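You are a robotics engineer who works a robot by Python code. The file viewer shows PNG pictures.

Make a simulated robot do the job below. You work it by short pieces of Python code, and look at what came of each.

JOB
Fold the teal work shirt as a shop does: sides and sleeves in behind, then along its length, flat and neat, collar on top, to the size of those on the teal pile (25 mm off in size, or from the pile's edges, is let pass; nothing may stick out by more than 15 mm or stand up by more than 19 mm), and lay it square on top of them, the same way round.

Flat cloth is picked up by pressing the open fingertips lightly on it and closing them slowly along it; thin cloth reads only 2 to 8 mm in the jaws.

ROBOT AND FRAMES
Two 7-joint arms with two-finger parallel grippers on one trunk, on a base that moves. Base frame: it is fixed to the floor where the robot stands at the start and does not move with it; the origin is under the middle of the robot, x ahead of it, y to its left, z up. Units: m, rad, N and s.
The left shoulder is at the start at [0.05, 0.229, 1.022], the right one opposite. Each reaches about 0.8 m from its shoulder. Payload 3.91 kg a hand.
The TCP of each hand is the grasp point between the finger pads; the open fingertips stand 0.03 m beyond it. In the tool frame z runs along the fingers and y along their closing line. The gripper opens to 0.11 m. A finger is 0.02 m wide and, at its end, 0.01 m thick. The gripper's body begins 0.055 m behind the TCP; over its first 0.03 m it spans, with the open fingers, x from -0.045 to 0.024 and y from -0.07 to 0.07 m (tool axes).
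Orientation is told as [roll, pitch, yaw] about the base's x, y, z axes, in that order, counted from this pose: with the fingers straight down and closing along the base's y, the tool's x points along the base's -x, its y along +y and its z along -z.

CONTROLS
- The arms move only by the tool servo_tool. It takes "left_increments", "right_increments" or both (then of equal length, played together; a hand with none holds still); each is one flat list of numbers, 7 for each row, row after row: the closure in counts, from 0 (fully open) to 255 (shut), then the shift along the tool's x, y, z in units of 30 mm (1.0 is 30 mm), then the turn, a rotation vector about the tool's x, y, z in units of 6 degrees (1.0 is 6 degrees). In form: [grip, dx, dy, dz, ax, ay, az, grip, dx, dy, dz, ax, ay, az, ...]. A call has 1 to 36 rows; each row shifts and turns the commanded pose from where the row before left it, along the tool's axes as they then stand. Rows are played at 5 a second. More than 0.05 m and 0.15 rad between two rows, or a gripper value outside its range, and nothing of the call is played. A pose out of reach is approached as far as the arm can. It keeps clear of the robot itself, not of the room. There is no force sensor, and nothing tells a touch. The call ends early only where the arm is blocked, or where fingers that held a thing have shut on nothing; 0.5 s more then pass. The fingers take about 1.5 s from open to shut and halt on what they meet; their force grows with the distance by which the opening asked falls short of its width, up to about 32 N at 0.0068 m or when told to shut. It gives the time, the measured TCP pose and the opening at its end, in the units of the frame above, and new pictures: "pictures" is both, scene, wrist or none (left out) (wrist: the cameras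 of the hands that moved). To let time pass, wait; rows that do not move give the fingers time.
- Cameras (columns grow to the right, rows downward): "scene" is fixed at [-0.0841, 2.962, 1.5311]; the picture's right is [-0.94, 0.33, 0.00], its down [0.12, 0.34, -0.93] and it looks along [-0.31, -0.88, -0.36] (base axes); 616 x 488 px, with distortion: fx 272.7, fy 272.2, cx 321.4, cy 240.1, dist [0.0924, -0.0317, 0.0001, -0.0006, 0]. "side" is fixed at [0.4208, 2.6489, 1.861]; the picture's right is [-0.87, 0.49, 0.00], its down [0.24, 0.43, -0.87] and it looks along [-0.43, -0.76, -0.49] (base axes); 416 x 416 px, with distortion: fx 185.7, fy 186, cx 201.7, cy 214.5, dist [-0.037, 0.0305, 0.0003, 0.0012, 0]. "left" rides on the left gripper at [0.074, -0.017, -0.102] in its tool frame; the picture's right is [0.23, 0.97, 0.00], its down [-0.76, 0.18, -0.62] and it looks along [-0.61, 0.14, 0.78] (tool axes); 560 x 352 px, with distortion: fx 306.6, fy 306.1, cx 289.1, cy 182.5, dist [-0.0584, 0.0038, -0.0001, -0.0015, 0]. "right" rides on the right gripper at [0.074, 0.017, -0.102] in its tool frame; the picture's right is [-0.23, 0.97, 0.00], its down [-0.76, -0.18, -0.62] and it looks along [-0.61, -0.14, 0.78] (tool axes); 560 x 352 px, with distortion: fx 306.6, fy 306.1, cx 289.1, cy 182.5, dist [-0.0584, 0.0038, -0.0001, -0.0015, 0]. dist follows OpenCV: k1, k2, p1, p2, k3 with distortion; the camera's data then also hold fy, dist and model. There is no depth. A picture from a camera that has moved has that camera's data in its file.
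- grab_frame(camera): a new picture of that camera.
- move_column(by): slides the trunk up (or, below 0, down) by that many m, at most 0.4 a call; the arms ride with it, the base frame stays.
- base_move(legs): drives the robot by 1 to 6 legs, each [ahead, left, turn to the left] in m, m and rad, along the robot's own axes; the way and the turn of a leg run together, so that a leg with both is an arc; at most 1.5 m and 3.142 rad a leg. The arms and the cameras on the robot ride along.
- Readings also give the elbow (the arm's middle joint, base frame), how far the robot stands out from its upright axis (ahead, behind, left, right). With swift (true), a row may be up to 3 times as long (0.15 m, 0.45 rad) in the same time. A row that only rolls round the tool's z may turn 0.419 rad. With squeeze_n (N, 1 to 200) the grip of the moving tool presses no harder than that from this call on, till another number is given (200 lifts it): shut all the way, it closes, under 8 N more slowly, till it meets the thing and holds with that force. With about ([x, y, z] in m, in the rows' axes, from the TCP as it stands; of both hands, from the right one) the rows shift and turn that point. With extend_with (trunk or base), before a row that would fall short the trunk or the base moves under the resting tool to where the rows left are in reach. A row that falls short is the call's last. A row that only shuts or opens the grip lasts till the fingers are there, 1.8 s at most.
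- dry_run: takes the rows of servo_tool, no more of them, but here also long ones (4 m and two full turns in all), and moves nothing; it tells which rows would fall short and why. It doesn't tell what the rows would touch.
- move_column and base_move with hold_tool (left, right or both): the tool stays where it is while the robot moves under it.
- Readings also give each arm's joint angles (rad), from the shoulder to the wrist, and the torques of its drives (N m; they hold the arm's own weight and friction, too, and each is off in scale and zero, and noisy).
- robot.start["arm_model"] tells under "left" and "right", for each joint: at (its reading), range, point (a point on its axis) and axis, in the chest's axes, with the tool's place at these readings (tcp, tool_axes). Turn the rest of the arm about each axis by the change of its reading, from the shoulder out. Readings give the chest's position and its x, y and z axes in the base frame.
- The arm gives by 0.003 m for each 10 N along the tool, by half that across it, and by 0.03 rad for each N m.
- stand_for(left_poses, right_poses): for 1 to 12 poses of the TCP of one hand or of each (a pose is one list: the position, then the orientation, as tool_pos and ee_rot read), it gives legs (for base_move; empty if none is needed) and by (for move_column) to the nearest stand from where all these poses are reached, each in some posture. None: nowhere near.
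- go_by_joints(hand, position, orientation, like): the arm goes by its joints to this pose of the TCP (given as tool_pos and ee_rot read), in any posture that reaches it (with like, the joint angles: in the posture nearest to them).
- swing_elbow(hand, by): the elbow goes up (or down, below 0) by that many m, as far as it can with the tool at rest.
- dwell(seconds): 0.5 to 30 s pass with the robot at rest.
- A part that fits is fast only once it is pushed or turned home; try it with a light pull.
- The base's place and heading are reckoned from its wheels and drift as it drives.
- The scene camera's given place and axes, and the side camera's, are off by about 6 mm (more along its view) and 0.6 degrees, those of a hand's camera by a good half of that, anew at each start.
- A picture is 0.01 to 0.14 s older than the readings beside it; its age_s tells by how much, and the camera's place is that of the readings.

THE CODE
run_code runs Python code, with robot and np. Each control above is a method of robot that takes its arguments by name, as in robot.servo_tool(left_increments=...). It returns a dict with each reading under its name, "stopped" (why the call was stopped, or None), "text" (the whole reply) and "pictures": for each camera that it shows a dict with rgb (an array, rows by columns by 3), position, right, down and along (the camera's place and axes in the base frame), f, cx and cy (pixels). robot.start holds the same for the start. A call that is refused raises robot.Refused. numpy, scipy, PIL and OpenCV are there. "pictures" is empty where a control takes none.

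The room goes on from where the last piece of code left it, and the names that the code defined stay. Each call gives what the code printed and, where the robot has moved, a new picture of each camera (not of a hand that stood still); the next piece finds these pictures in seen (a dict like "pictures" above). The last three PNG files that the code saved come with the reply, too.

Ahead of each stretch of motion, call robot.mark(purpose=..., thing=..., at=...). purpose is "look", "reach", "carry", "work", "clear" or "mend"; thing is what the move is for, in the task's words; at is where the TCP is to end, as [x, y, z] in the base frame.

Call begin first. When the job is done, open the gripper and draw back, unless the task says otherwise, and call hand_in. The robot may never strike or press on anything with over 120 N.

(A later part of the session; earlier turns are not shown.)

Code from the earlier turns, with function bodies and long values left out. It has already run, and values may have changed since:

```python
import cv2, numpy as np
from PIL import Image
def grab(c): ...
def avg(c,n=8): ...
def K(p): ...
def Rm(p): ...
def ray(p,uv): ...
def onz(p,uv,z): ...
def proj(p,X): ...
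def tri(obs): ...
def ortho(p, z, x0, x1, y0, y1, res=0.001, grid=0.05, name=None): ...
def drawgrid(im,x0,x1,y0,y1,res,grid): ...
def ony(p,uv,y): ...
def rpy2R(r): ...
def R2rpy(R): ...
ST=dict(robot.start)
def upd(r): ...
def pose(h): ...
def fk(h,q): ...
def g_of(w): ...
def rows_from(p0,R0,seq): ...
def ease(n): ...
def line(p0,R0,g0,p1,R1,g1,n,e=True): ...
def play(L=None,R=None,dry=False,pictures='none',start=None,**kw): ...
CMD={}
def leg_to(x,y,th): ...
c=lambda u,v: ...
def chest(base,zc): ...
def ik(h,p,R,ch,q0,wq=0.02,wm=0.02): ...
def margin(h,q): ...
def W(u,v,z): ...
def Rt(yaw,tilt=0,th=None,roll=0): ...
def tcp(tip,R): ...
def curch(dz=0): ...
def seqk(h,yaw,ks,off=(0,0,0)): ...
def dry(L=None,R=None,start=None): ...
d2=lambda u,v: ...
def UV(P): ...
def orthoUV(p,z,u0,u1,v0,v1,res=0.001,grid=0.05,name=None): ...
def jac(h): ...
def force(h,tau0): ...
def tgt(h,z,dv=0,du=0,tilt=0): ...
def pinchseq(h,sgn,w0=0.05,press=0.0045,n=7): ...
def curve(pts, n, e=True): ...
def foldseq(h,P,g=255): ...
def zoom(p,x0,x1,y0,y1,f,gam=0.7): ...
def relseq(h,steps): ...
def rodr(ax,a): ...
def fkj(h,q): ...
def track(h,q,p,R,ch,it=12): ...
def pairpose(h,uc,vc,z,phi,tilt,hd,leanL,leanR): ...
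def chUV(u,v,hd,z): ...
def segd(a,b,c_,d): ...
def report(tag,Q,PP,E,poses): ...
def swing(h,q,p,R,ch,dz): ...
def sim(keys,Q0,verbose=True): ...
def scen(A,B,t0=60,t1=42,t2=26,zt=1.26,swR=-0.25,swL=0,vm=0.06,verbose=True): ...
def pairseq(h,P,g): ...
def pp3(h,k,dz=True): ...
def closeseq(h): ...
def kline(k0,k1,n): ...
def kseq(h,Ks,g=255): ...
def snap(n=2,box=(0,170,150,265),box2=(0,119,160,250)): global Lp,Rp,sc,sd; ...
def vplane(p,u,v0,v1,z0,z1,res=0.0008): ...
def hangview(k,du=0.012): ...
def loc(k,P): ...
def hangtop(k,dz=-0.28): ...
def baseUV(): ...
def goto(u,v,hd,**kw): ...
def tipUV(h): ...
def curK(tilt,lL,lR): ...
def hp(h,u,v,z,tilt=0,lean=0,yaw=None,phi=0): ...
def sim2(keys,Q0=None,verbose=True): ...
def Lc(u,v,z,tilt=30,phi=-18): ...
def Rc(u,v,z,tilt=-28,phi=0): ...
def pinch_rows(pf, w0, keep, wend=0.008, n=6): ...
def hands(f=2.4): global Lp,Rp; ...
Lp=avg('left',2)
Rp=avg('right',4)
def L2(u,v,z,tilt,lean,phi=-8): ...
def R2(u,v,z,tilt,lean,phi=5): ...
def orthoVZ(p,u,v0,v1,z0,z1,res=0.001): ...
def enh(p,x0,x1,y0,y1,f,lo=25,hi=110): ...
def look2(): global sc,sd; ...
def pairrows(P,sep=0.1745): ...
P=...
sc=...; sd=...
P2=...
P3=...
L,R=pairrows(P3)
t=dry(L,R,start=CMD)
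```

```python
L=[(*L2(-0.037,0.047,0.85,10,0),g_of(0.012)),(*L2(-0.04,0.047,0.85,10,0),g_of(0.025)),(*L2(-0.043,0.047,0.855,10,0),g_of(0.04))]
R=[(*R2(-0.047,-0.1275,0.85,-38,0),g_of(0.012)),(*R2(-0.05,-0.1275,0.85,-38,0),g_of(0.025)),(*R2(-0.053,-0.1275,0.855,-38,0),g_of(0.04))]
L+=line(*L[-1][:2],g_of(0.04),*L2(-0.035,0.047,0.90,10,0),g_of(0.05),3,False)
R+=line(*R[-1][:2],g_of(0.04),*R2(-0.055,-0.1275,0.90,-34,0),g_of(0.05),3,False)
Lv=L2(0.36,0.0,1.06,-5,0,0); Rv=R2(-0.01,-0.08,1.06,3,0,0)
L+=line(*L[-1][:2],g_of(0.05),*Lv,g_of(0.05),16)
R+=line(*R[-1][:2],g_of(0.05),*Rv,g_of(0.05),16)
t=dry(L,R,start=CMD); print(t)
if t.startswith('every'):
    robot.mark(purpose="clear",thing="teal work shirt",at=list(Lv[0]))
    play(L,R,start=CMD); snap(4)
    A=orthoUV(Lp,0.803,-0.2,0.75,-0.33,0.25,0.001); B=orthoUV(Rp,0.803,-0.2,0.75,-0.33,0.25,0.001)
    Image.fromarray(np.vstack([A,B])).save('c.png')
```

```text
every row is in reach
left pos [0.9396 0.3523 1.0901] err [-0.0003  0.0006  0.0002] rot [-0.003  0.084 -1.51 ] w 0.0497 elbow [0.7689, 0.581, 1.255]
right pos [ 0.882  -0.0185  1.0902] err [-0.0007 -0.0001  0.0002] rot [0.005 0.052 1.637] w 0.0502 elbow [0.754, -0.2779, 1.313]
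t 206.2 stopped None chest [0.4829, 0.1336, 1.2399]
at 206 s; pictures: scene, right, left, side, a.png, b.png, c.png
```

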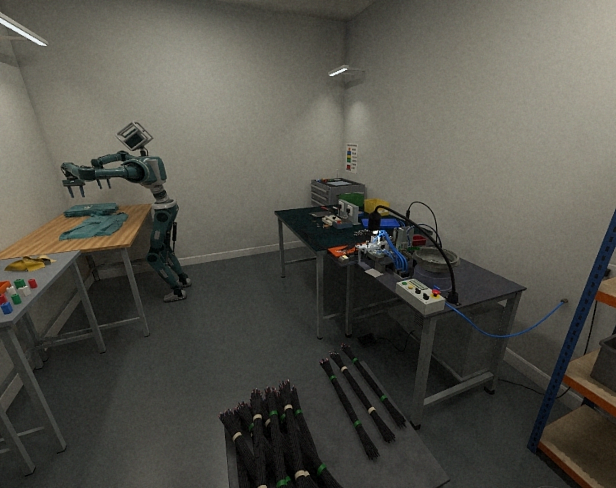

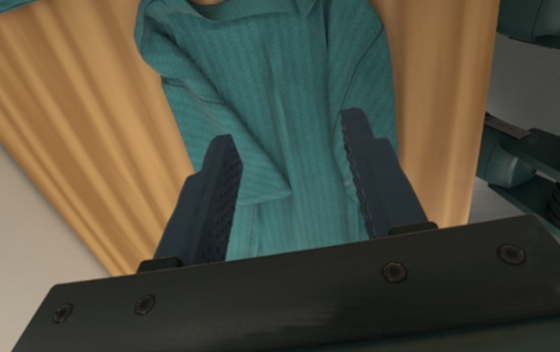

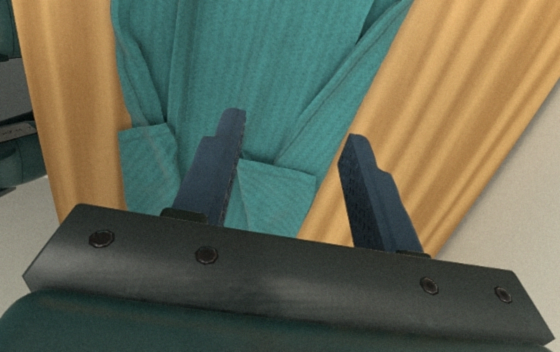

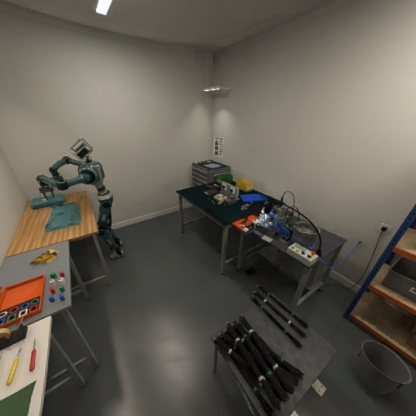

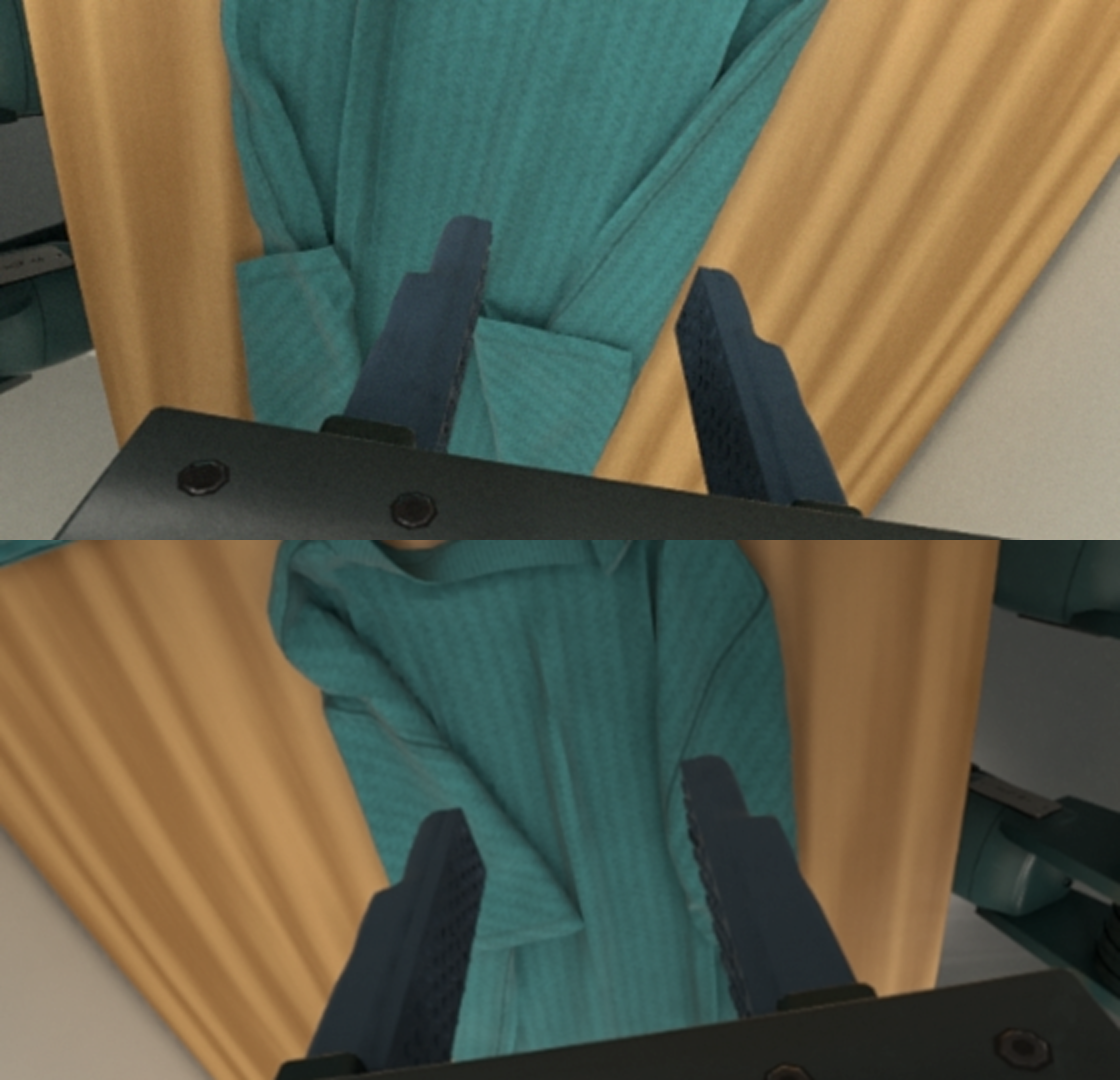

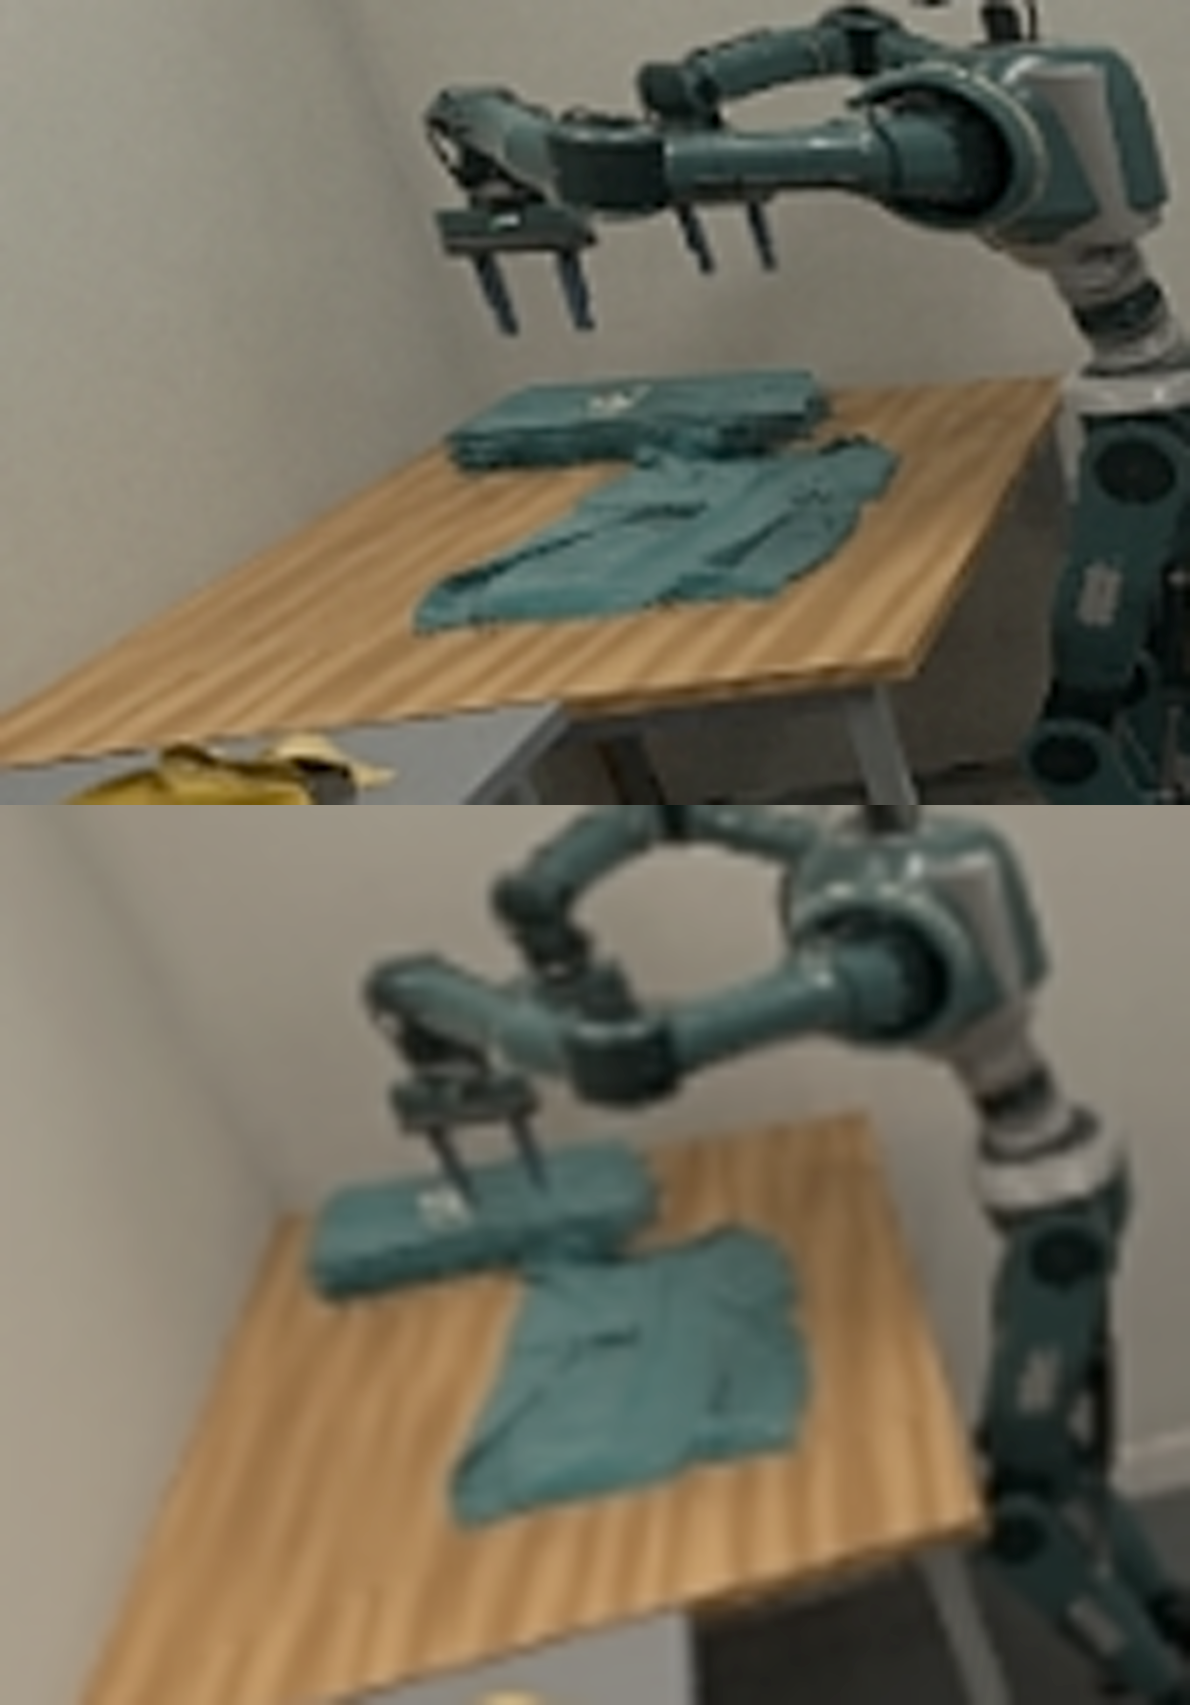

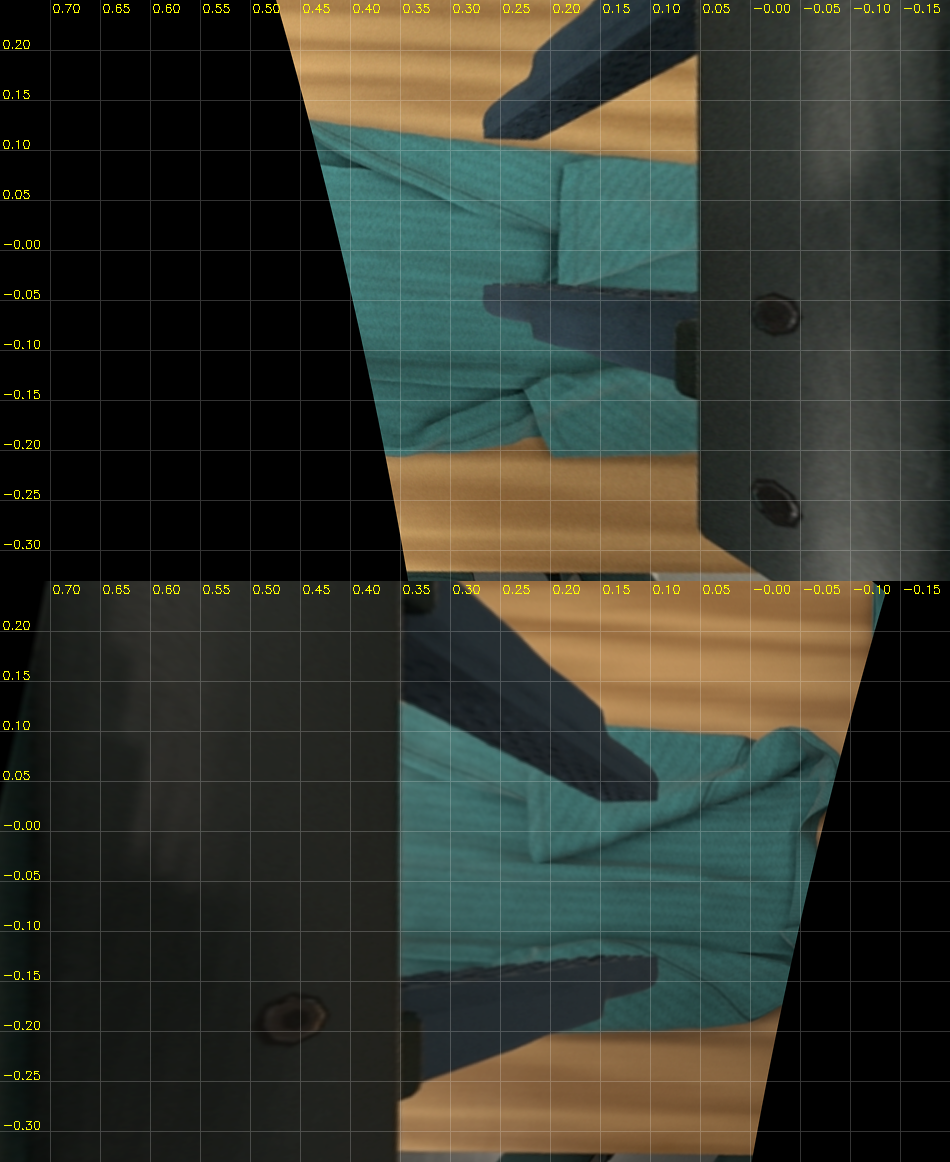

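```python
Lp0,Rp0=Lp,Rp
Lv=L2(0.54,-0.02,1.06,-20,0,0); Rv=R2(-0.01,-0.07,1.07,15,0,0)
L=line(*CMD['left'],g_of(0.05),*Lv,g_of(0.09),8); R=line(*CMD['right'],g_of(0.05),*Rv,g_of(0.09),8)
t=dry(L,R,start=CMD); print(t)
if t.startswith('every'):
    robot.mark(purpose="look",thing="teal work shirt",at=list(Lv[0]))
    play(L,R,start=CMD)
    Lp=avg('left',4);Rp=avg('right',4)
    def con(im,lo=20,hi=190): return np.clip((im.astype(float)-lo)/(hi-lo)*255,0,255).astype(np.uint8)
    Image.fromarray(con(orthoUV(Lp,0.805,0.15,0.68,-0.3,0.22,0.0005))).save('a.png')
    Image.fromarray(con(orthoUV(Rp,0.805,-0.15,0.38,-0.3,0.22,0.0005),10,150)).save('c.png')
```

```text
every row is in reach
left pos [0.9079 0.5223 1.0883] err [-0.0013 -0.0002  0.0001] rot [ 0.     0.351 -1.508] w 0.0905 elbow [0.6761, 0.6419, 1.25]
right pos [ 0.8914 -0.0121  1.0998] err [-0.0009 -0.0005  0.0008] rot [-0.003  0.263  1.634] w 0.0901 elbow [0.7739, -0.2369, 1.3319]
t 208.3 stopped None chest [0.4828, 0.1335, 1.2406]
at 208 s; pictures: scene, right, left, side, a.png, c.png
```

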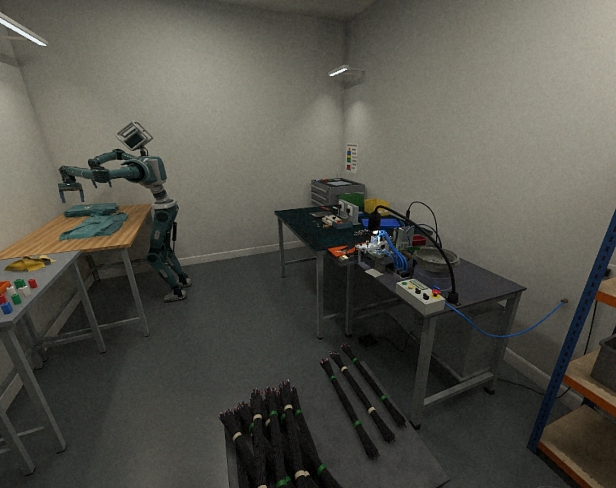

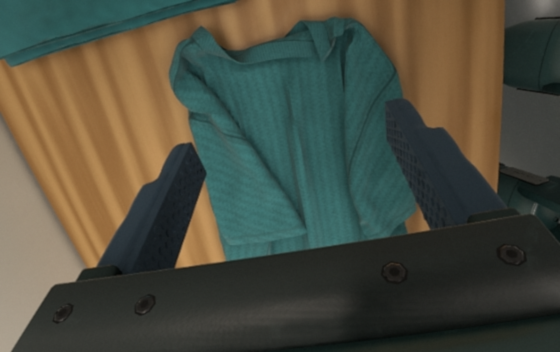

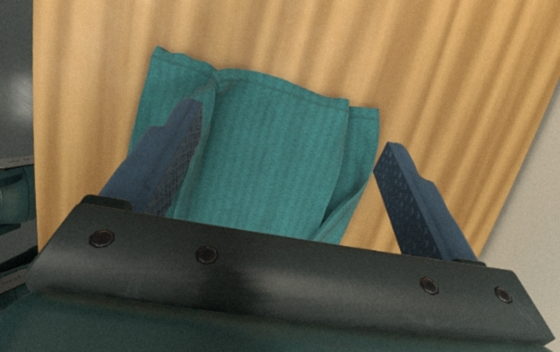

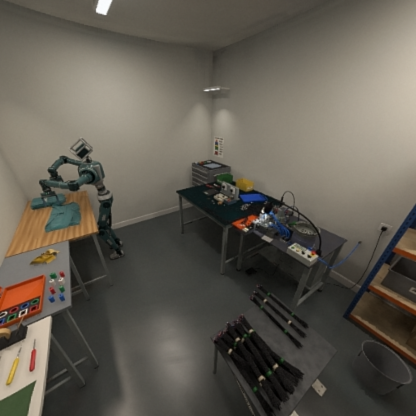

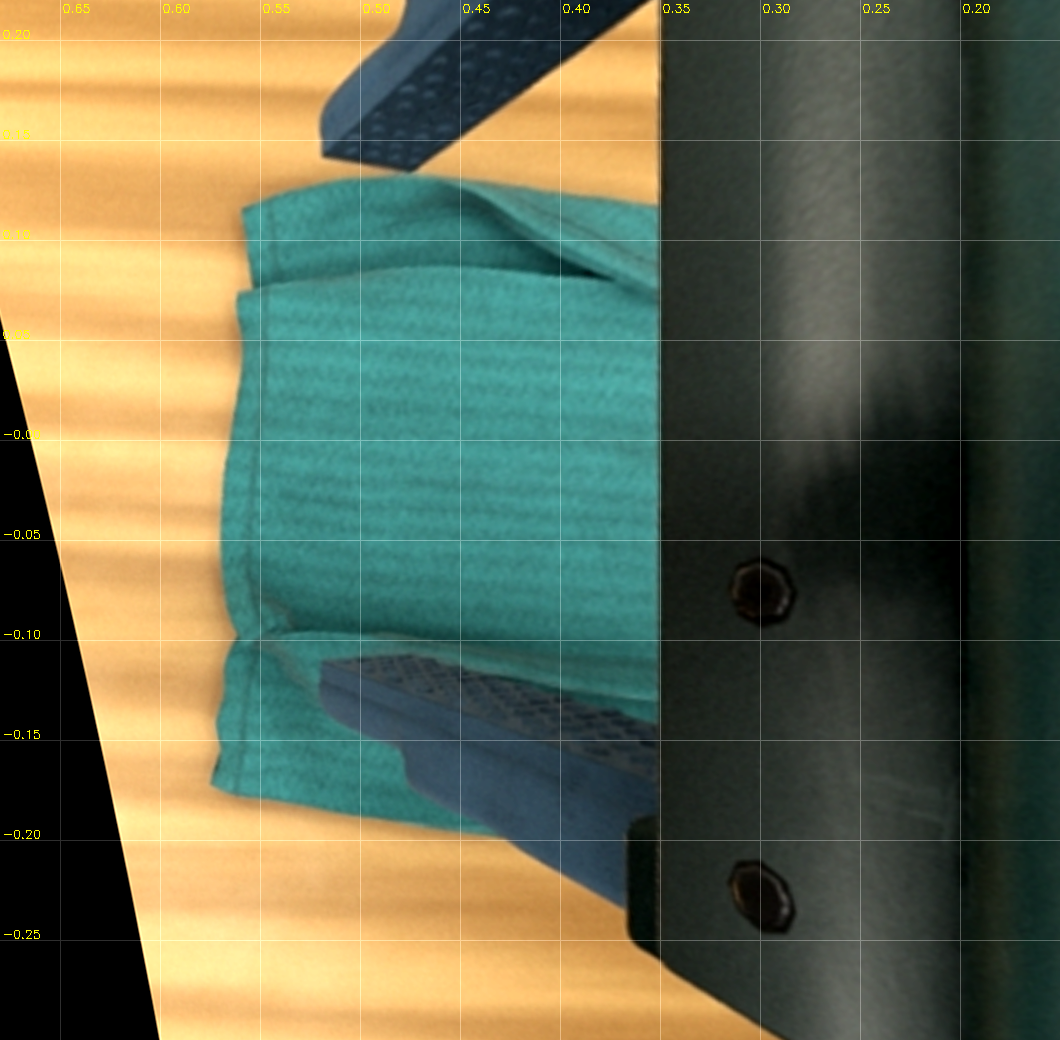

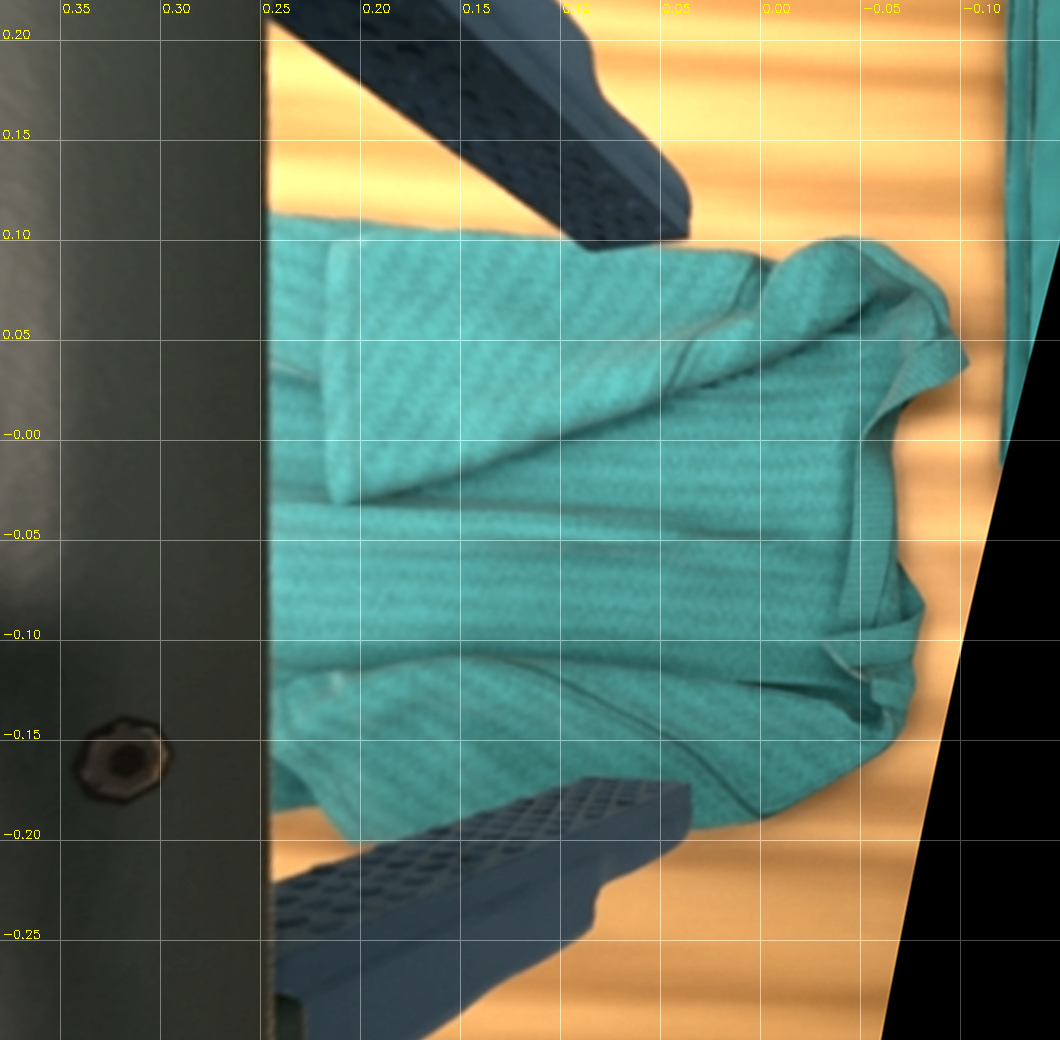

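```python
Lp1,Rp1=Lp,Rp
def cz(p,x0,x1,y0,y1,f,lo=10,hi=150):
    im=cv2.resize(p['rgb'][y0:y1,x0:x1],None,fx=f,fy=f,interpolation=cv2.INTER_CUBIC).astype(np.float32)
    b=cv2.GaussianBlur(im,(0,0),f*6); im=im+0.8*(im-b)
    return con(im,lo,hi)
Image.fromarray(cz(Rp1,150,440,0,260,4,10,130)).save('a.png')
Image.fromarray(cz(Lp0,90,430,0,250,4,20,170)).save('b.png')
Image.fromarray(cz(Rp0,120,420,0,260,4,10,130)).save('c.png')
```

```text
at 208 s; pictures: a.png, b.png, c.png
```

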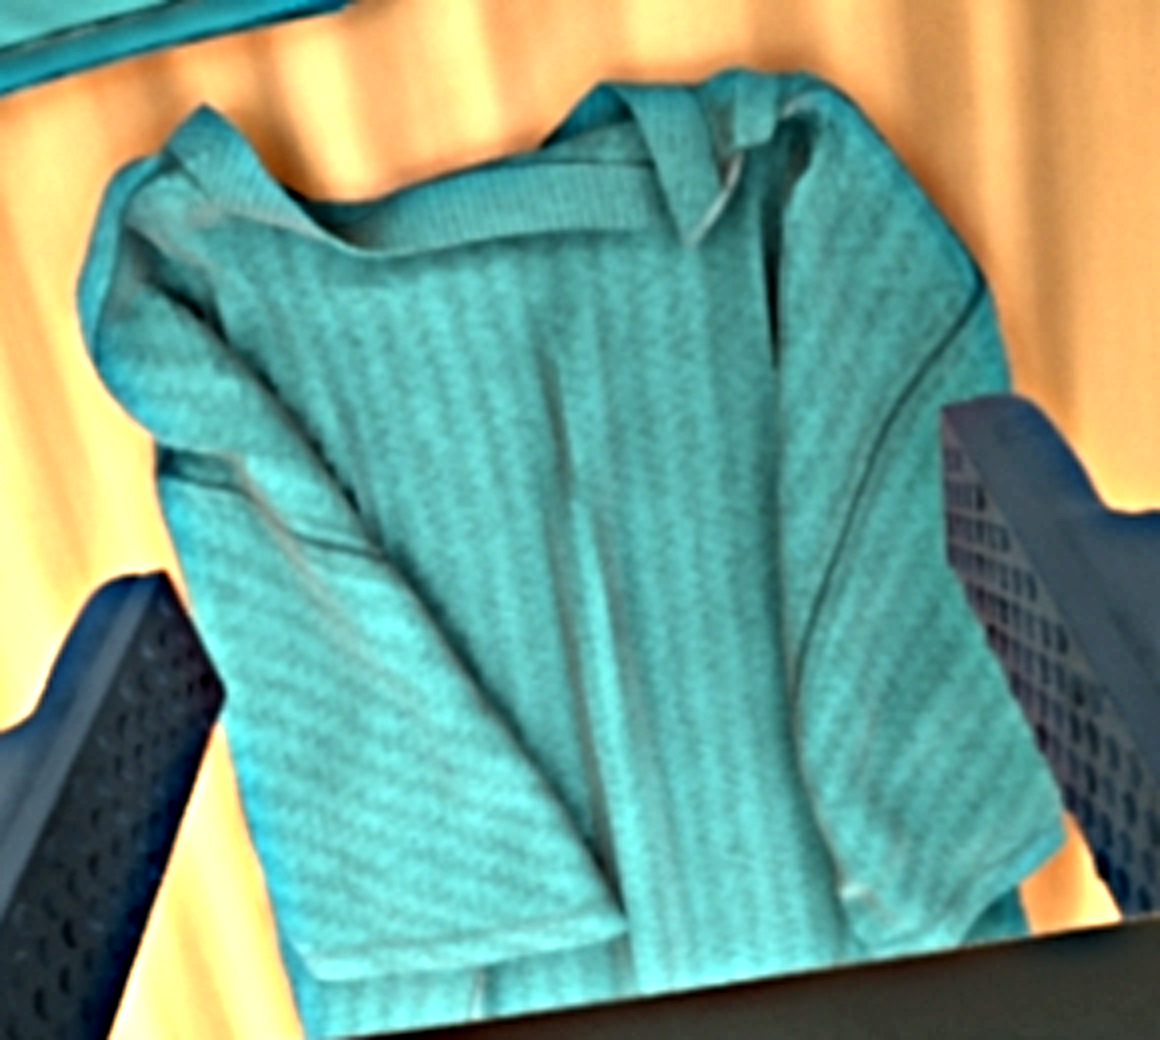

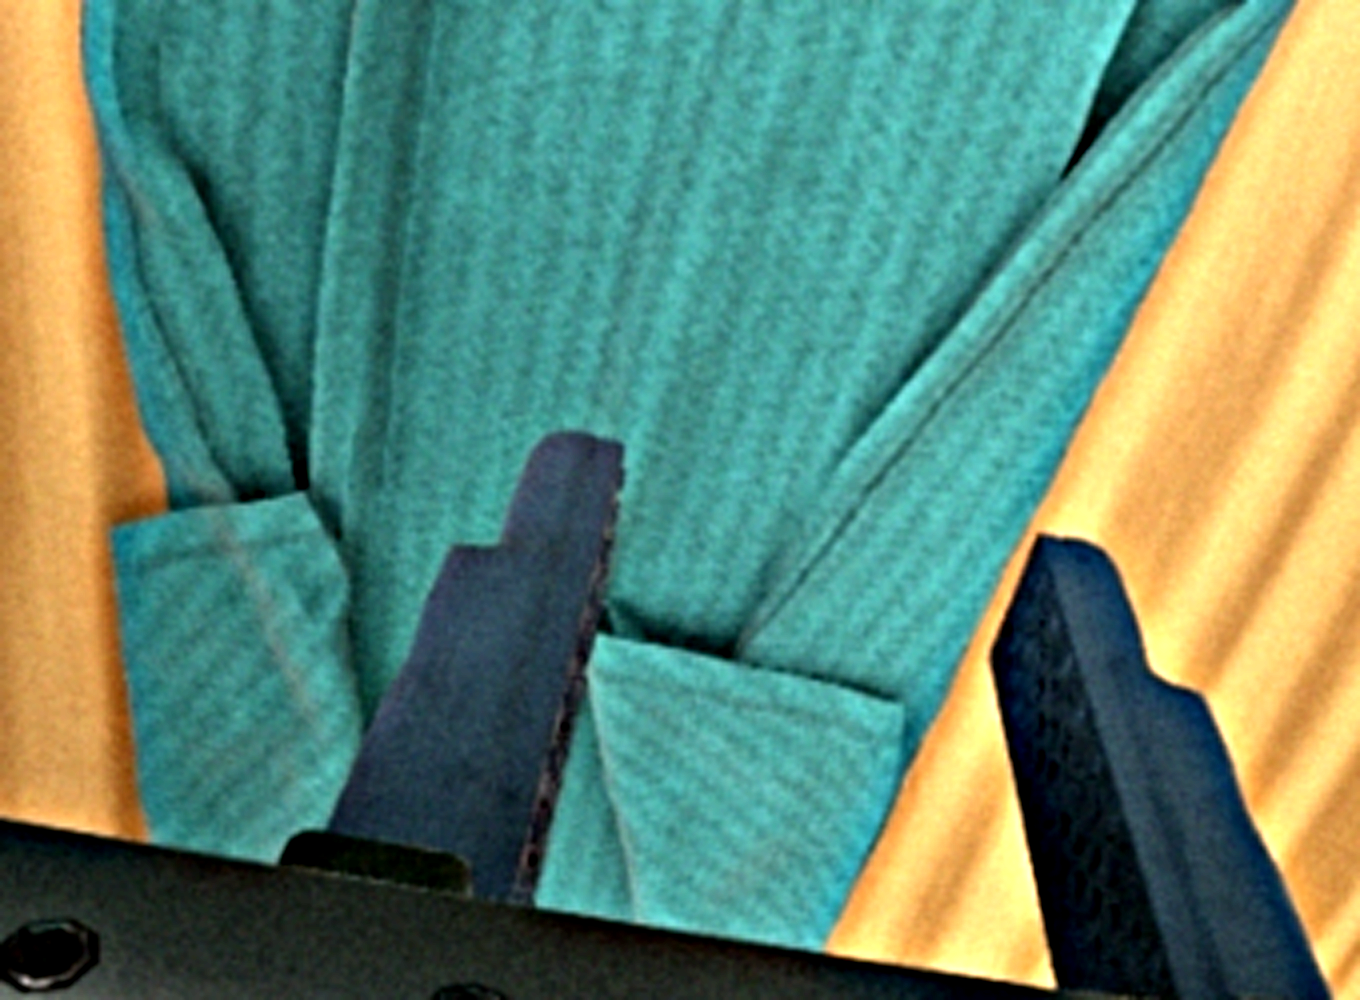

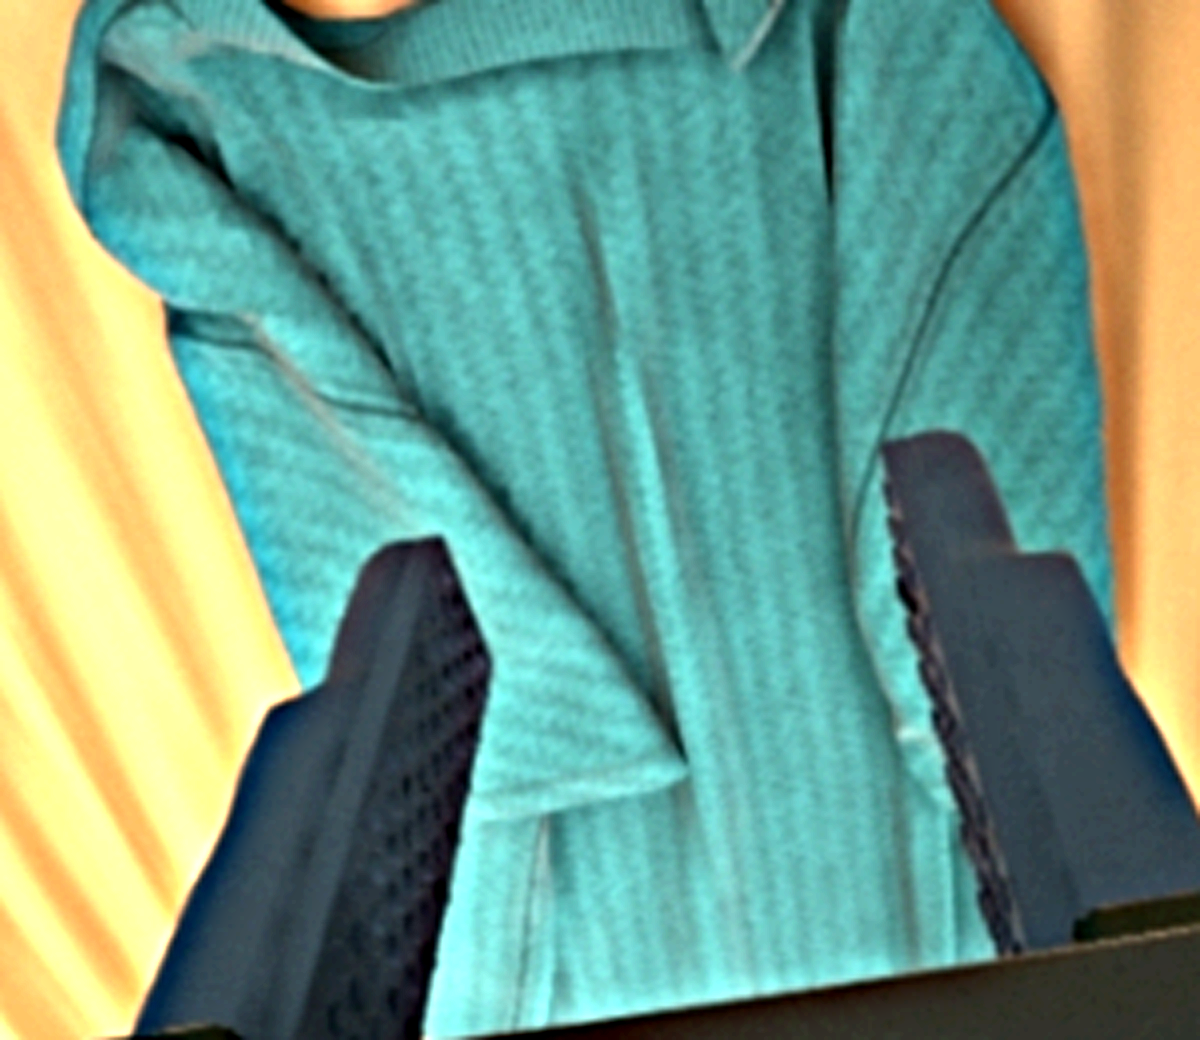

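```python
for b in [(0.47,-0.468,0,1.24),(0.50,-0.468,5,1.24),(0.44,-0.468,8,1.24)]:
    print('BASE',b)
    keys=[('come',CMD['left'],R2(0.27,-0.07,1.07,15,0,5),b),
      ('pinch',L2(0.545,0.11,0.80,15,0,-15),R2(0.555,-0.165,0.803,-35,0,10),b),
      ('lift',L2(0.60,0.19,0.93,10,25,-5),R2(0.60,-0.26,0.93,-40,-15,5),b),
      ('lay',L2(0.62,0.20,0.81,10,30,-5),R2(0.62,-0.27,0.81,-40,-15,5),b),
      ('over',L2(0.62,0.20,0.81,10,30,-5),R2(0.35,-0.12,0.95,-10,0,0),b),
      ('sleeve',L2(0.62,0.20,0.81,10,30,-5),R2(0.23,-0.01,0.808,-5,0,0),b),
      ('slift',L2(0.62,0.19,0.86,10,25,-5),R2(0.11,0.19,1.06,0,30,0),b),
      ('fold',L2(0.62,0.0,0.815,0,-10,0),R2(0.10,-0.14,0.815,0,-10,0),b),
      ('pinch2',L2(0.62,-0.27,0.80,0,0,0),R2(0.24,-0.195,0.803,0,0,0),b),
      ('lift2',L2(0.62,-0.24,0.87,0,-10,0),R2(0.11,-0.26,1.05,0,-10,0),b),
      ('fold2',L2(0.62,-0.08,0.815,0,10,0),R2(0.10,0.06,0.82,0,15,0),b),
      ]
    Q=sim2(keys)
```

```text
BASE (0.47, -0.468, 0, 1.24)
come err 0.000 0.000 L [ 1.64  0.23 -1.57  1.56  1.55 -1.93 -0.26] R [ 1.95  0.72 -1.87  2.03  1.71 -1.65 -0.41] m 0.08 0.36 Relb [ 0.05 -0.19  1.33] d 0.15
pinch err 0.000 0.000 L [ 1.15  0.11 -1.47  0.57  1.57 -1.2  -1.44] R [ 1.13  0.34 -1.93  1.75  1.17 -0.59 -0.24] m 0.51 0.63 Relb [ 0.16 -0.15  1.1 ] d 0.27
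lift err 0.000 0.000 L [ 1.32  0.46 -1.51  1.15  1.25 -0.98 -0.87] R [ 1.24  0.27 -1.79  2.04  1.36 -0.74 -0.03] m 0.86 0.47 Relb [ 0.18 -0.13  1.14] d 0.30
lay err 0.000 0.000 L [ 1.12  0.38 -1.55  0.9   1.17 -0.66 -0.95] R [ 1.02  0.17 -1.94  1.74  1.26 -0.58 -0.19] m 0.78 0.57 Relb [ 0.21 -0.16  1.07] d 0.30
over err 0.000 0.000 L [ 1.12  0.38 -1.55  0.9   1.17 -0.66 -0.95] R [ 1.64  0.8  -1.92  2.19  1.47 -1.13 -0.18] m 0.78 0.32 Relb [ 0.03 -0.19  1.25] d 0.38
sleeve err 0.000 0.000 L [ 1.12  0.38 -1.55  0.9   1.17 -0.66 -0.95] R [ 1.4   0.78 -2.02  1.56  1.5  -0.94 -0.76] m 0.78 0.55 Relb [ 0.04 -0.19  1.19] d 0.44
slift err 0.000 0.000 L [ 1.21  0.44 -1.53  1.03  1.25 -0.85 -0.96] R [ 1.76  0.87 -1.85  1.27  1.5  -1.   -1.12] m 0.84 0.72 Relb [ 0.02 -0.21  1.27] d 0.46
fold err 0.000 0.000 L [ 1.18  0.49 -1.64  1.31  1.43 -1.36 -0.72] R [ 1.46  1.2  -2.15  1.83  1.45 -1.06 -0.92] m 0.65 0.41 Relb [-0.04 -0.29  1.22] d 0.46
pinch2 err 0.000 0.000 L [ 0.92  0.8  -1.92  2.33  0.66 -1.37  0.15] R [ 1.31  1.   -2.16  2.21  0.9  -1.05 -0.13] m 0.18 0.31 Relb [-0.01 -0.24  1.18] d 0.39
lift2 err 0.000 0.000 L [ 1.12  0.83 -1.75  2.33  1.17 -1.43 -0.02] R [ 1.96  1.79 -1.79  2.48  1.76 -1.86 -0.84] m 0.18 0.04 Relb [-0.07 -0.46  1.22] d 0.46
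fold2 err 0.000 0.000 L [ 1.12  0.73 -1.76  1.96  0.87 -1.23 -0.18] R [ 1.44  0.94 -2.08  1.41  1.41 -0.73 -0.96] m 0.55 0.49 Relb [ 0.   -0.22  1.21] d 0.46
BASE (0.5, -0.468, 5, 1.24)
come err 0.000 0.000 L [ 1.64  0.02 -1.57  1.37  1.53 -1.92 -0.32] R [ 2.    0.94 -1.91  2.13  1.67 -1.69 -0.44] m 0.09 0.32 Relb [ 0.05 -0.2   1.32] d 0.15
pinch err 0.014 0.000 L [ 1.16 -0.18 -1.46  0.23  1.56 -1.21 -1.58] R [ 1.14  0.52 -1.97  1.87  1.08 -0.54 -0.16] m 0.20 0.60 Relb [ 0.16 -0.14  1.12] d 0.25
lift err 1.259 0.000 L [ 2.08 -0.4  -1.83  0.03  1.18 -1.4  -2.99] R [ 1.26  0.45 -1.83  2.18  1.28 -0.69  0.04] m 0.00 0.34 Relb [ 0.18 -0.12  1.15] d 0.31
lay err 1.406 0.000 L [ 2.68 -0.4  -1.79  0.03  1.21 -1.6  -3.  ] R [ 1.03  0.33 -1.96  1.87  1.15 -0.53 -0.08] m 0.00 0.60 Relb [ 0.22 -0.14  1.08] d 0.33
over err 1.507 0.000 L [ 2.97 -0.4  -1.36  0.03  1.62 -2.01 -3.  ] R [ 1.68  1.04 -1.97  2.29  1.44 -1.13 -0.24] m 0.00 0.23 Relb [ 0.04 -0.2   1.25] d 0.28
sleeve err 1.500 0.000 L [ 2.97 -0.4  -1.01  0.03  1.96 -2.01 -3.  ] R [ 1.42  0.97 -2.07  1.63  1.5  -0.89 -0.8 ] m 0.00 0.49 Relb [ 0.05 -0.19  1.2 ] d 0.39
slift err 1.487 0.000 L [ 2.97 -0.4  -0.83  0.03  2.14 -2.01 -3.  ] R [ 1.8   1.05 -1.88  1.32  1.51 -1.   -1.18] m 0.00 0.68 Relb [ 0.03 -0.21  1.27] d 0.41
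fold err 1.377 0.000 L [ 2.01 -0.4  -1.14  0.03  1.84 -1.1  -3.  ] R [ 1.5   1.39 -2.2   1.83  1.45 -1.04 -1.02] m 0.00 0.36 Relb [-0.02 -0.3   1.22] d 0.41
pinch2 err 1.393 0.000 L [ 2.08 -0.4  -1.45  0.03  1.53 -0.9  -3.  ] R [ 1.34  1.21 -2.24  2.25  0.85 -0.99 -0.19] m 0.00 0.26 Relb [ 0.   -0.25  1.2 ] d 0.35
lift2 err 1.446 0.000 L [ 2.53 -0.4  -1.87  0.03  1.1  -1.46 -3.  ] R [ 1.84  2.03 -1.65  2.45  1.72 -1.92 -1.02] m 0.00 0.06 Relb [-0.02 -0.49  1.21] d 0.37
fold2 err 1.442 0.000 L [ 2.97 -0.4  -1.42  0.03  1.53 -2.01 -3.  ] R [ 1.46  1.11 -2.12  1.44  1.44 -0.69 -1.03] m 0.00 0.44 Relb [ 0.02 -0.22  1.21] d 0.35
BASE (0.44, -0.468, 8, 1.24)
come err 0.000 0.000 L [ 1.64  0.13 -1.57  1.47  1.51 -1.91 -0.39] R [ 1.98  0.82 -1.89  2.12  1.73 -1.67 -0.27] m 0.10 0.34 Relb [ 0.04 -0.15  1.32] d 0.15
pinch err 0.015 0.000 L [ 1.16 -0.14 -1.45  0.23  1.58 -1.24 -1.68] R [ 1.13  0.38 -1.95  1.8   1.01 -0.57  0.  ] m 0.20 0.62 Relb [ 0.16 -0.11  1.11] d 0.24
lift err 0.005 0.000 L [ 1.34  0.26 -1.51  0.93  1.34 -0.97 -1.07] R [ 1.25  0.3  -1.8   2.06  1.23 -0.71  0.17] m 0.67 0.45 Relb [ 0.19 -0.09  1.14] d 0.28
lay err 0.000 0.000 L [ 1.13  0.14 -1.5   0.59  1.35 -0.66 -1.29] R [ 1.03  0.19 -1.94  1.75  1.12 -0.54  0.03] m 0.55 0.59 Relb [ 0.22 -0.12  1.08] d 0.27
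over err 0.000 0.000 L [ 1.13  0.14 -1.5   0.59  1.35 -0.66 -1.29] R [ 1.65  0.88 -1.95  2.28  1.41 -1.13 -0.02] m 0.55 0.23 Relb [ 0.02 -0.15  1.25] d 0.37
sleeve err 0.000 0.000 L [ 1.13  0.14 -1.5   0.59  1.35 -0.66 -1.29] R [ 1.42  0.92 -2.08  1.7   1.43 -0.9  -0.6 ] m 0.55 0.49 Relb [ 0.01 -0.16  1.2 ] d 0.44
slift err 0.000 0.000 L [ 1.22  0.23 -1.51  0.77  1.36 -0.85 -1.2 ] R [ 1.83  1.07 -1.91  1.47  1.42 -1.03 -0.97] m 0.63 0.66 Relb [-0.02 -0.19  1.28] d 0.46
fold err 0.000 0.000 L [ 1.2   0.33 -1.65  1.15  1.44 -1.38 -0.87] R [ 1.49  1.36 -2.23  1.96  1.38 -1.03 -0.79] m 0.63 0.33 Relb [-0.07 -0.27  1.22] d 0.46
pinch2 err 0.000 0.000 L [ 0.99  0.8  -1.93  2.29  0.73 -1.32 -0.03] R [ 1.3   1.04 -2.22  2.28  0.8  -1.06  0.07] m 0.23 0.23 Relb [-0.01 -0.19  1.18] d 0.39
lift2 err 0.000 0.062 L [ 1.18  0.79 -1.77  2.26  1.23 -1.43 -0.19] R [ 1.93  1.99 -1.71  2.51  1.79 -1.91 -0.75] m 0.25 0.00 Relb [-0.08 -0.44  1.2 ] d 0.46
fold2 err 0.000 0.011 L [ 1.16  0.65 -1.77  1.86  0.93 -1.2  -0.32] R [ 1.51  1.1  -2.19  1.58  1.29 -0.71 -0.76] m 0.65 0.38 Relb [-0.02 -0.2   1.22] d 0.46
at 208 s; pictures: none, as the robot has not moved
```

```python
robot.mark(purpose="mend",thing="teal work shirt",at=list(L2(0.545,0.11,0.80,15,0,-15)[0]))
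goto(0.46,-0.468,-1,hold_tool='left')
print(tipUV('left'),tipUV('right'))
Lt=L2(0.55,0.105,0.875,12,0,-12); Rt_=R2(0.545,-0.165,0.885,-32,0,8)
L=line(*CMD['left'],g_of(0.09),*Lt,g_of(0.05),16); R=line(*CMD['right'],g_of(0.09),*Rt_,g_of(0.05),16)
t=dry(L,R,start=CMD); print(t)
if t.startswith('every'):
    play(L,R,start=CMD); hands(2.2)
    A=orthoUV(Lp,0.805,0.35,0.65,-0.05,0.22,0.0005); B=orthoUV(Rp,0.805,0.35,0.65,-0.28,-0.01,0.0005)
    Image.fromarray(con(np.hstack([A,B]))).save('b.png')
```

```text
base [ 0.4748 -0.4615 -1.3057  1.2396] None t 214.9
[ 0.5509 -0.0181  1.0601] [ 0.3521 -0.0425  1.0703]
every row is in reach
left pos [1.0334 0.5564 0.9043] err [-0.0002 -0.0002 -0.    ] rot [-0.003 -0.209 -1.717] w 0.0515 elbow [0.7969, 0.76, 1.1561]
right pos [0.7664 0.513  0.9112] err [-0.0003 -0.0002  0.0008] rot [ 0.003 -0.555  1.77 ] w 0.0502 elbow [0.8149, 0.1258, 1.1519]
t 218.5 stopped None chest [0.4723, 0.4403, 1.2444]
at 218 s; pictures: scene, right, left, side, a.png, b.png
```

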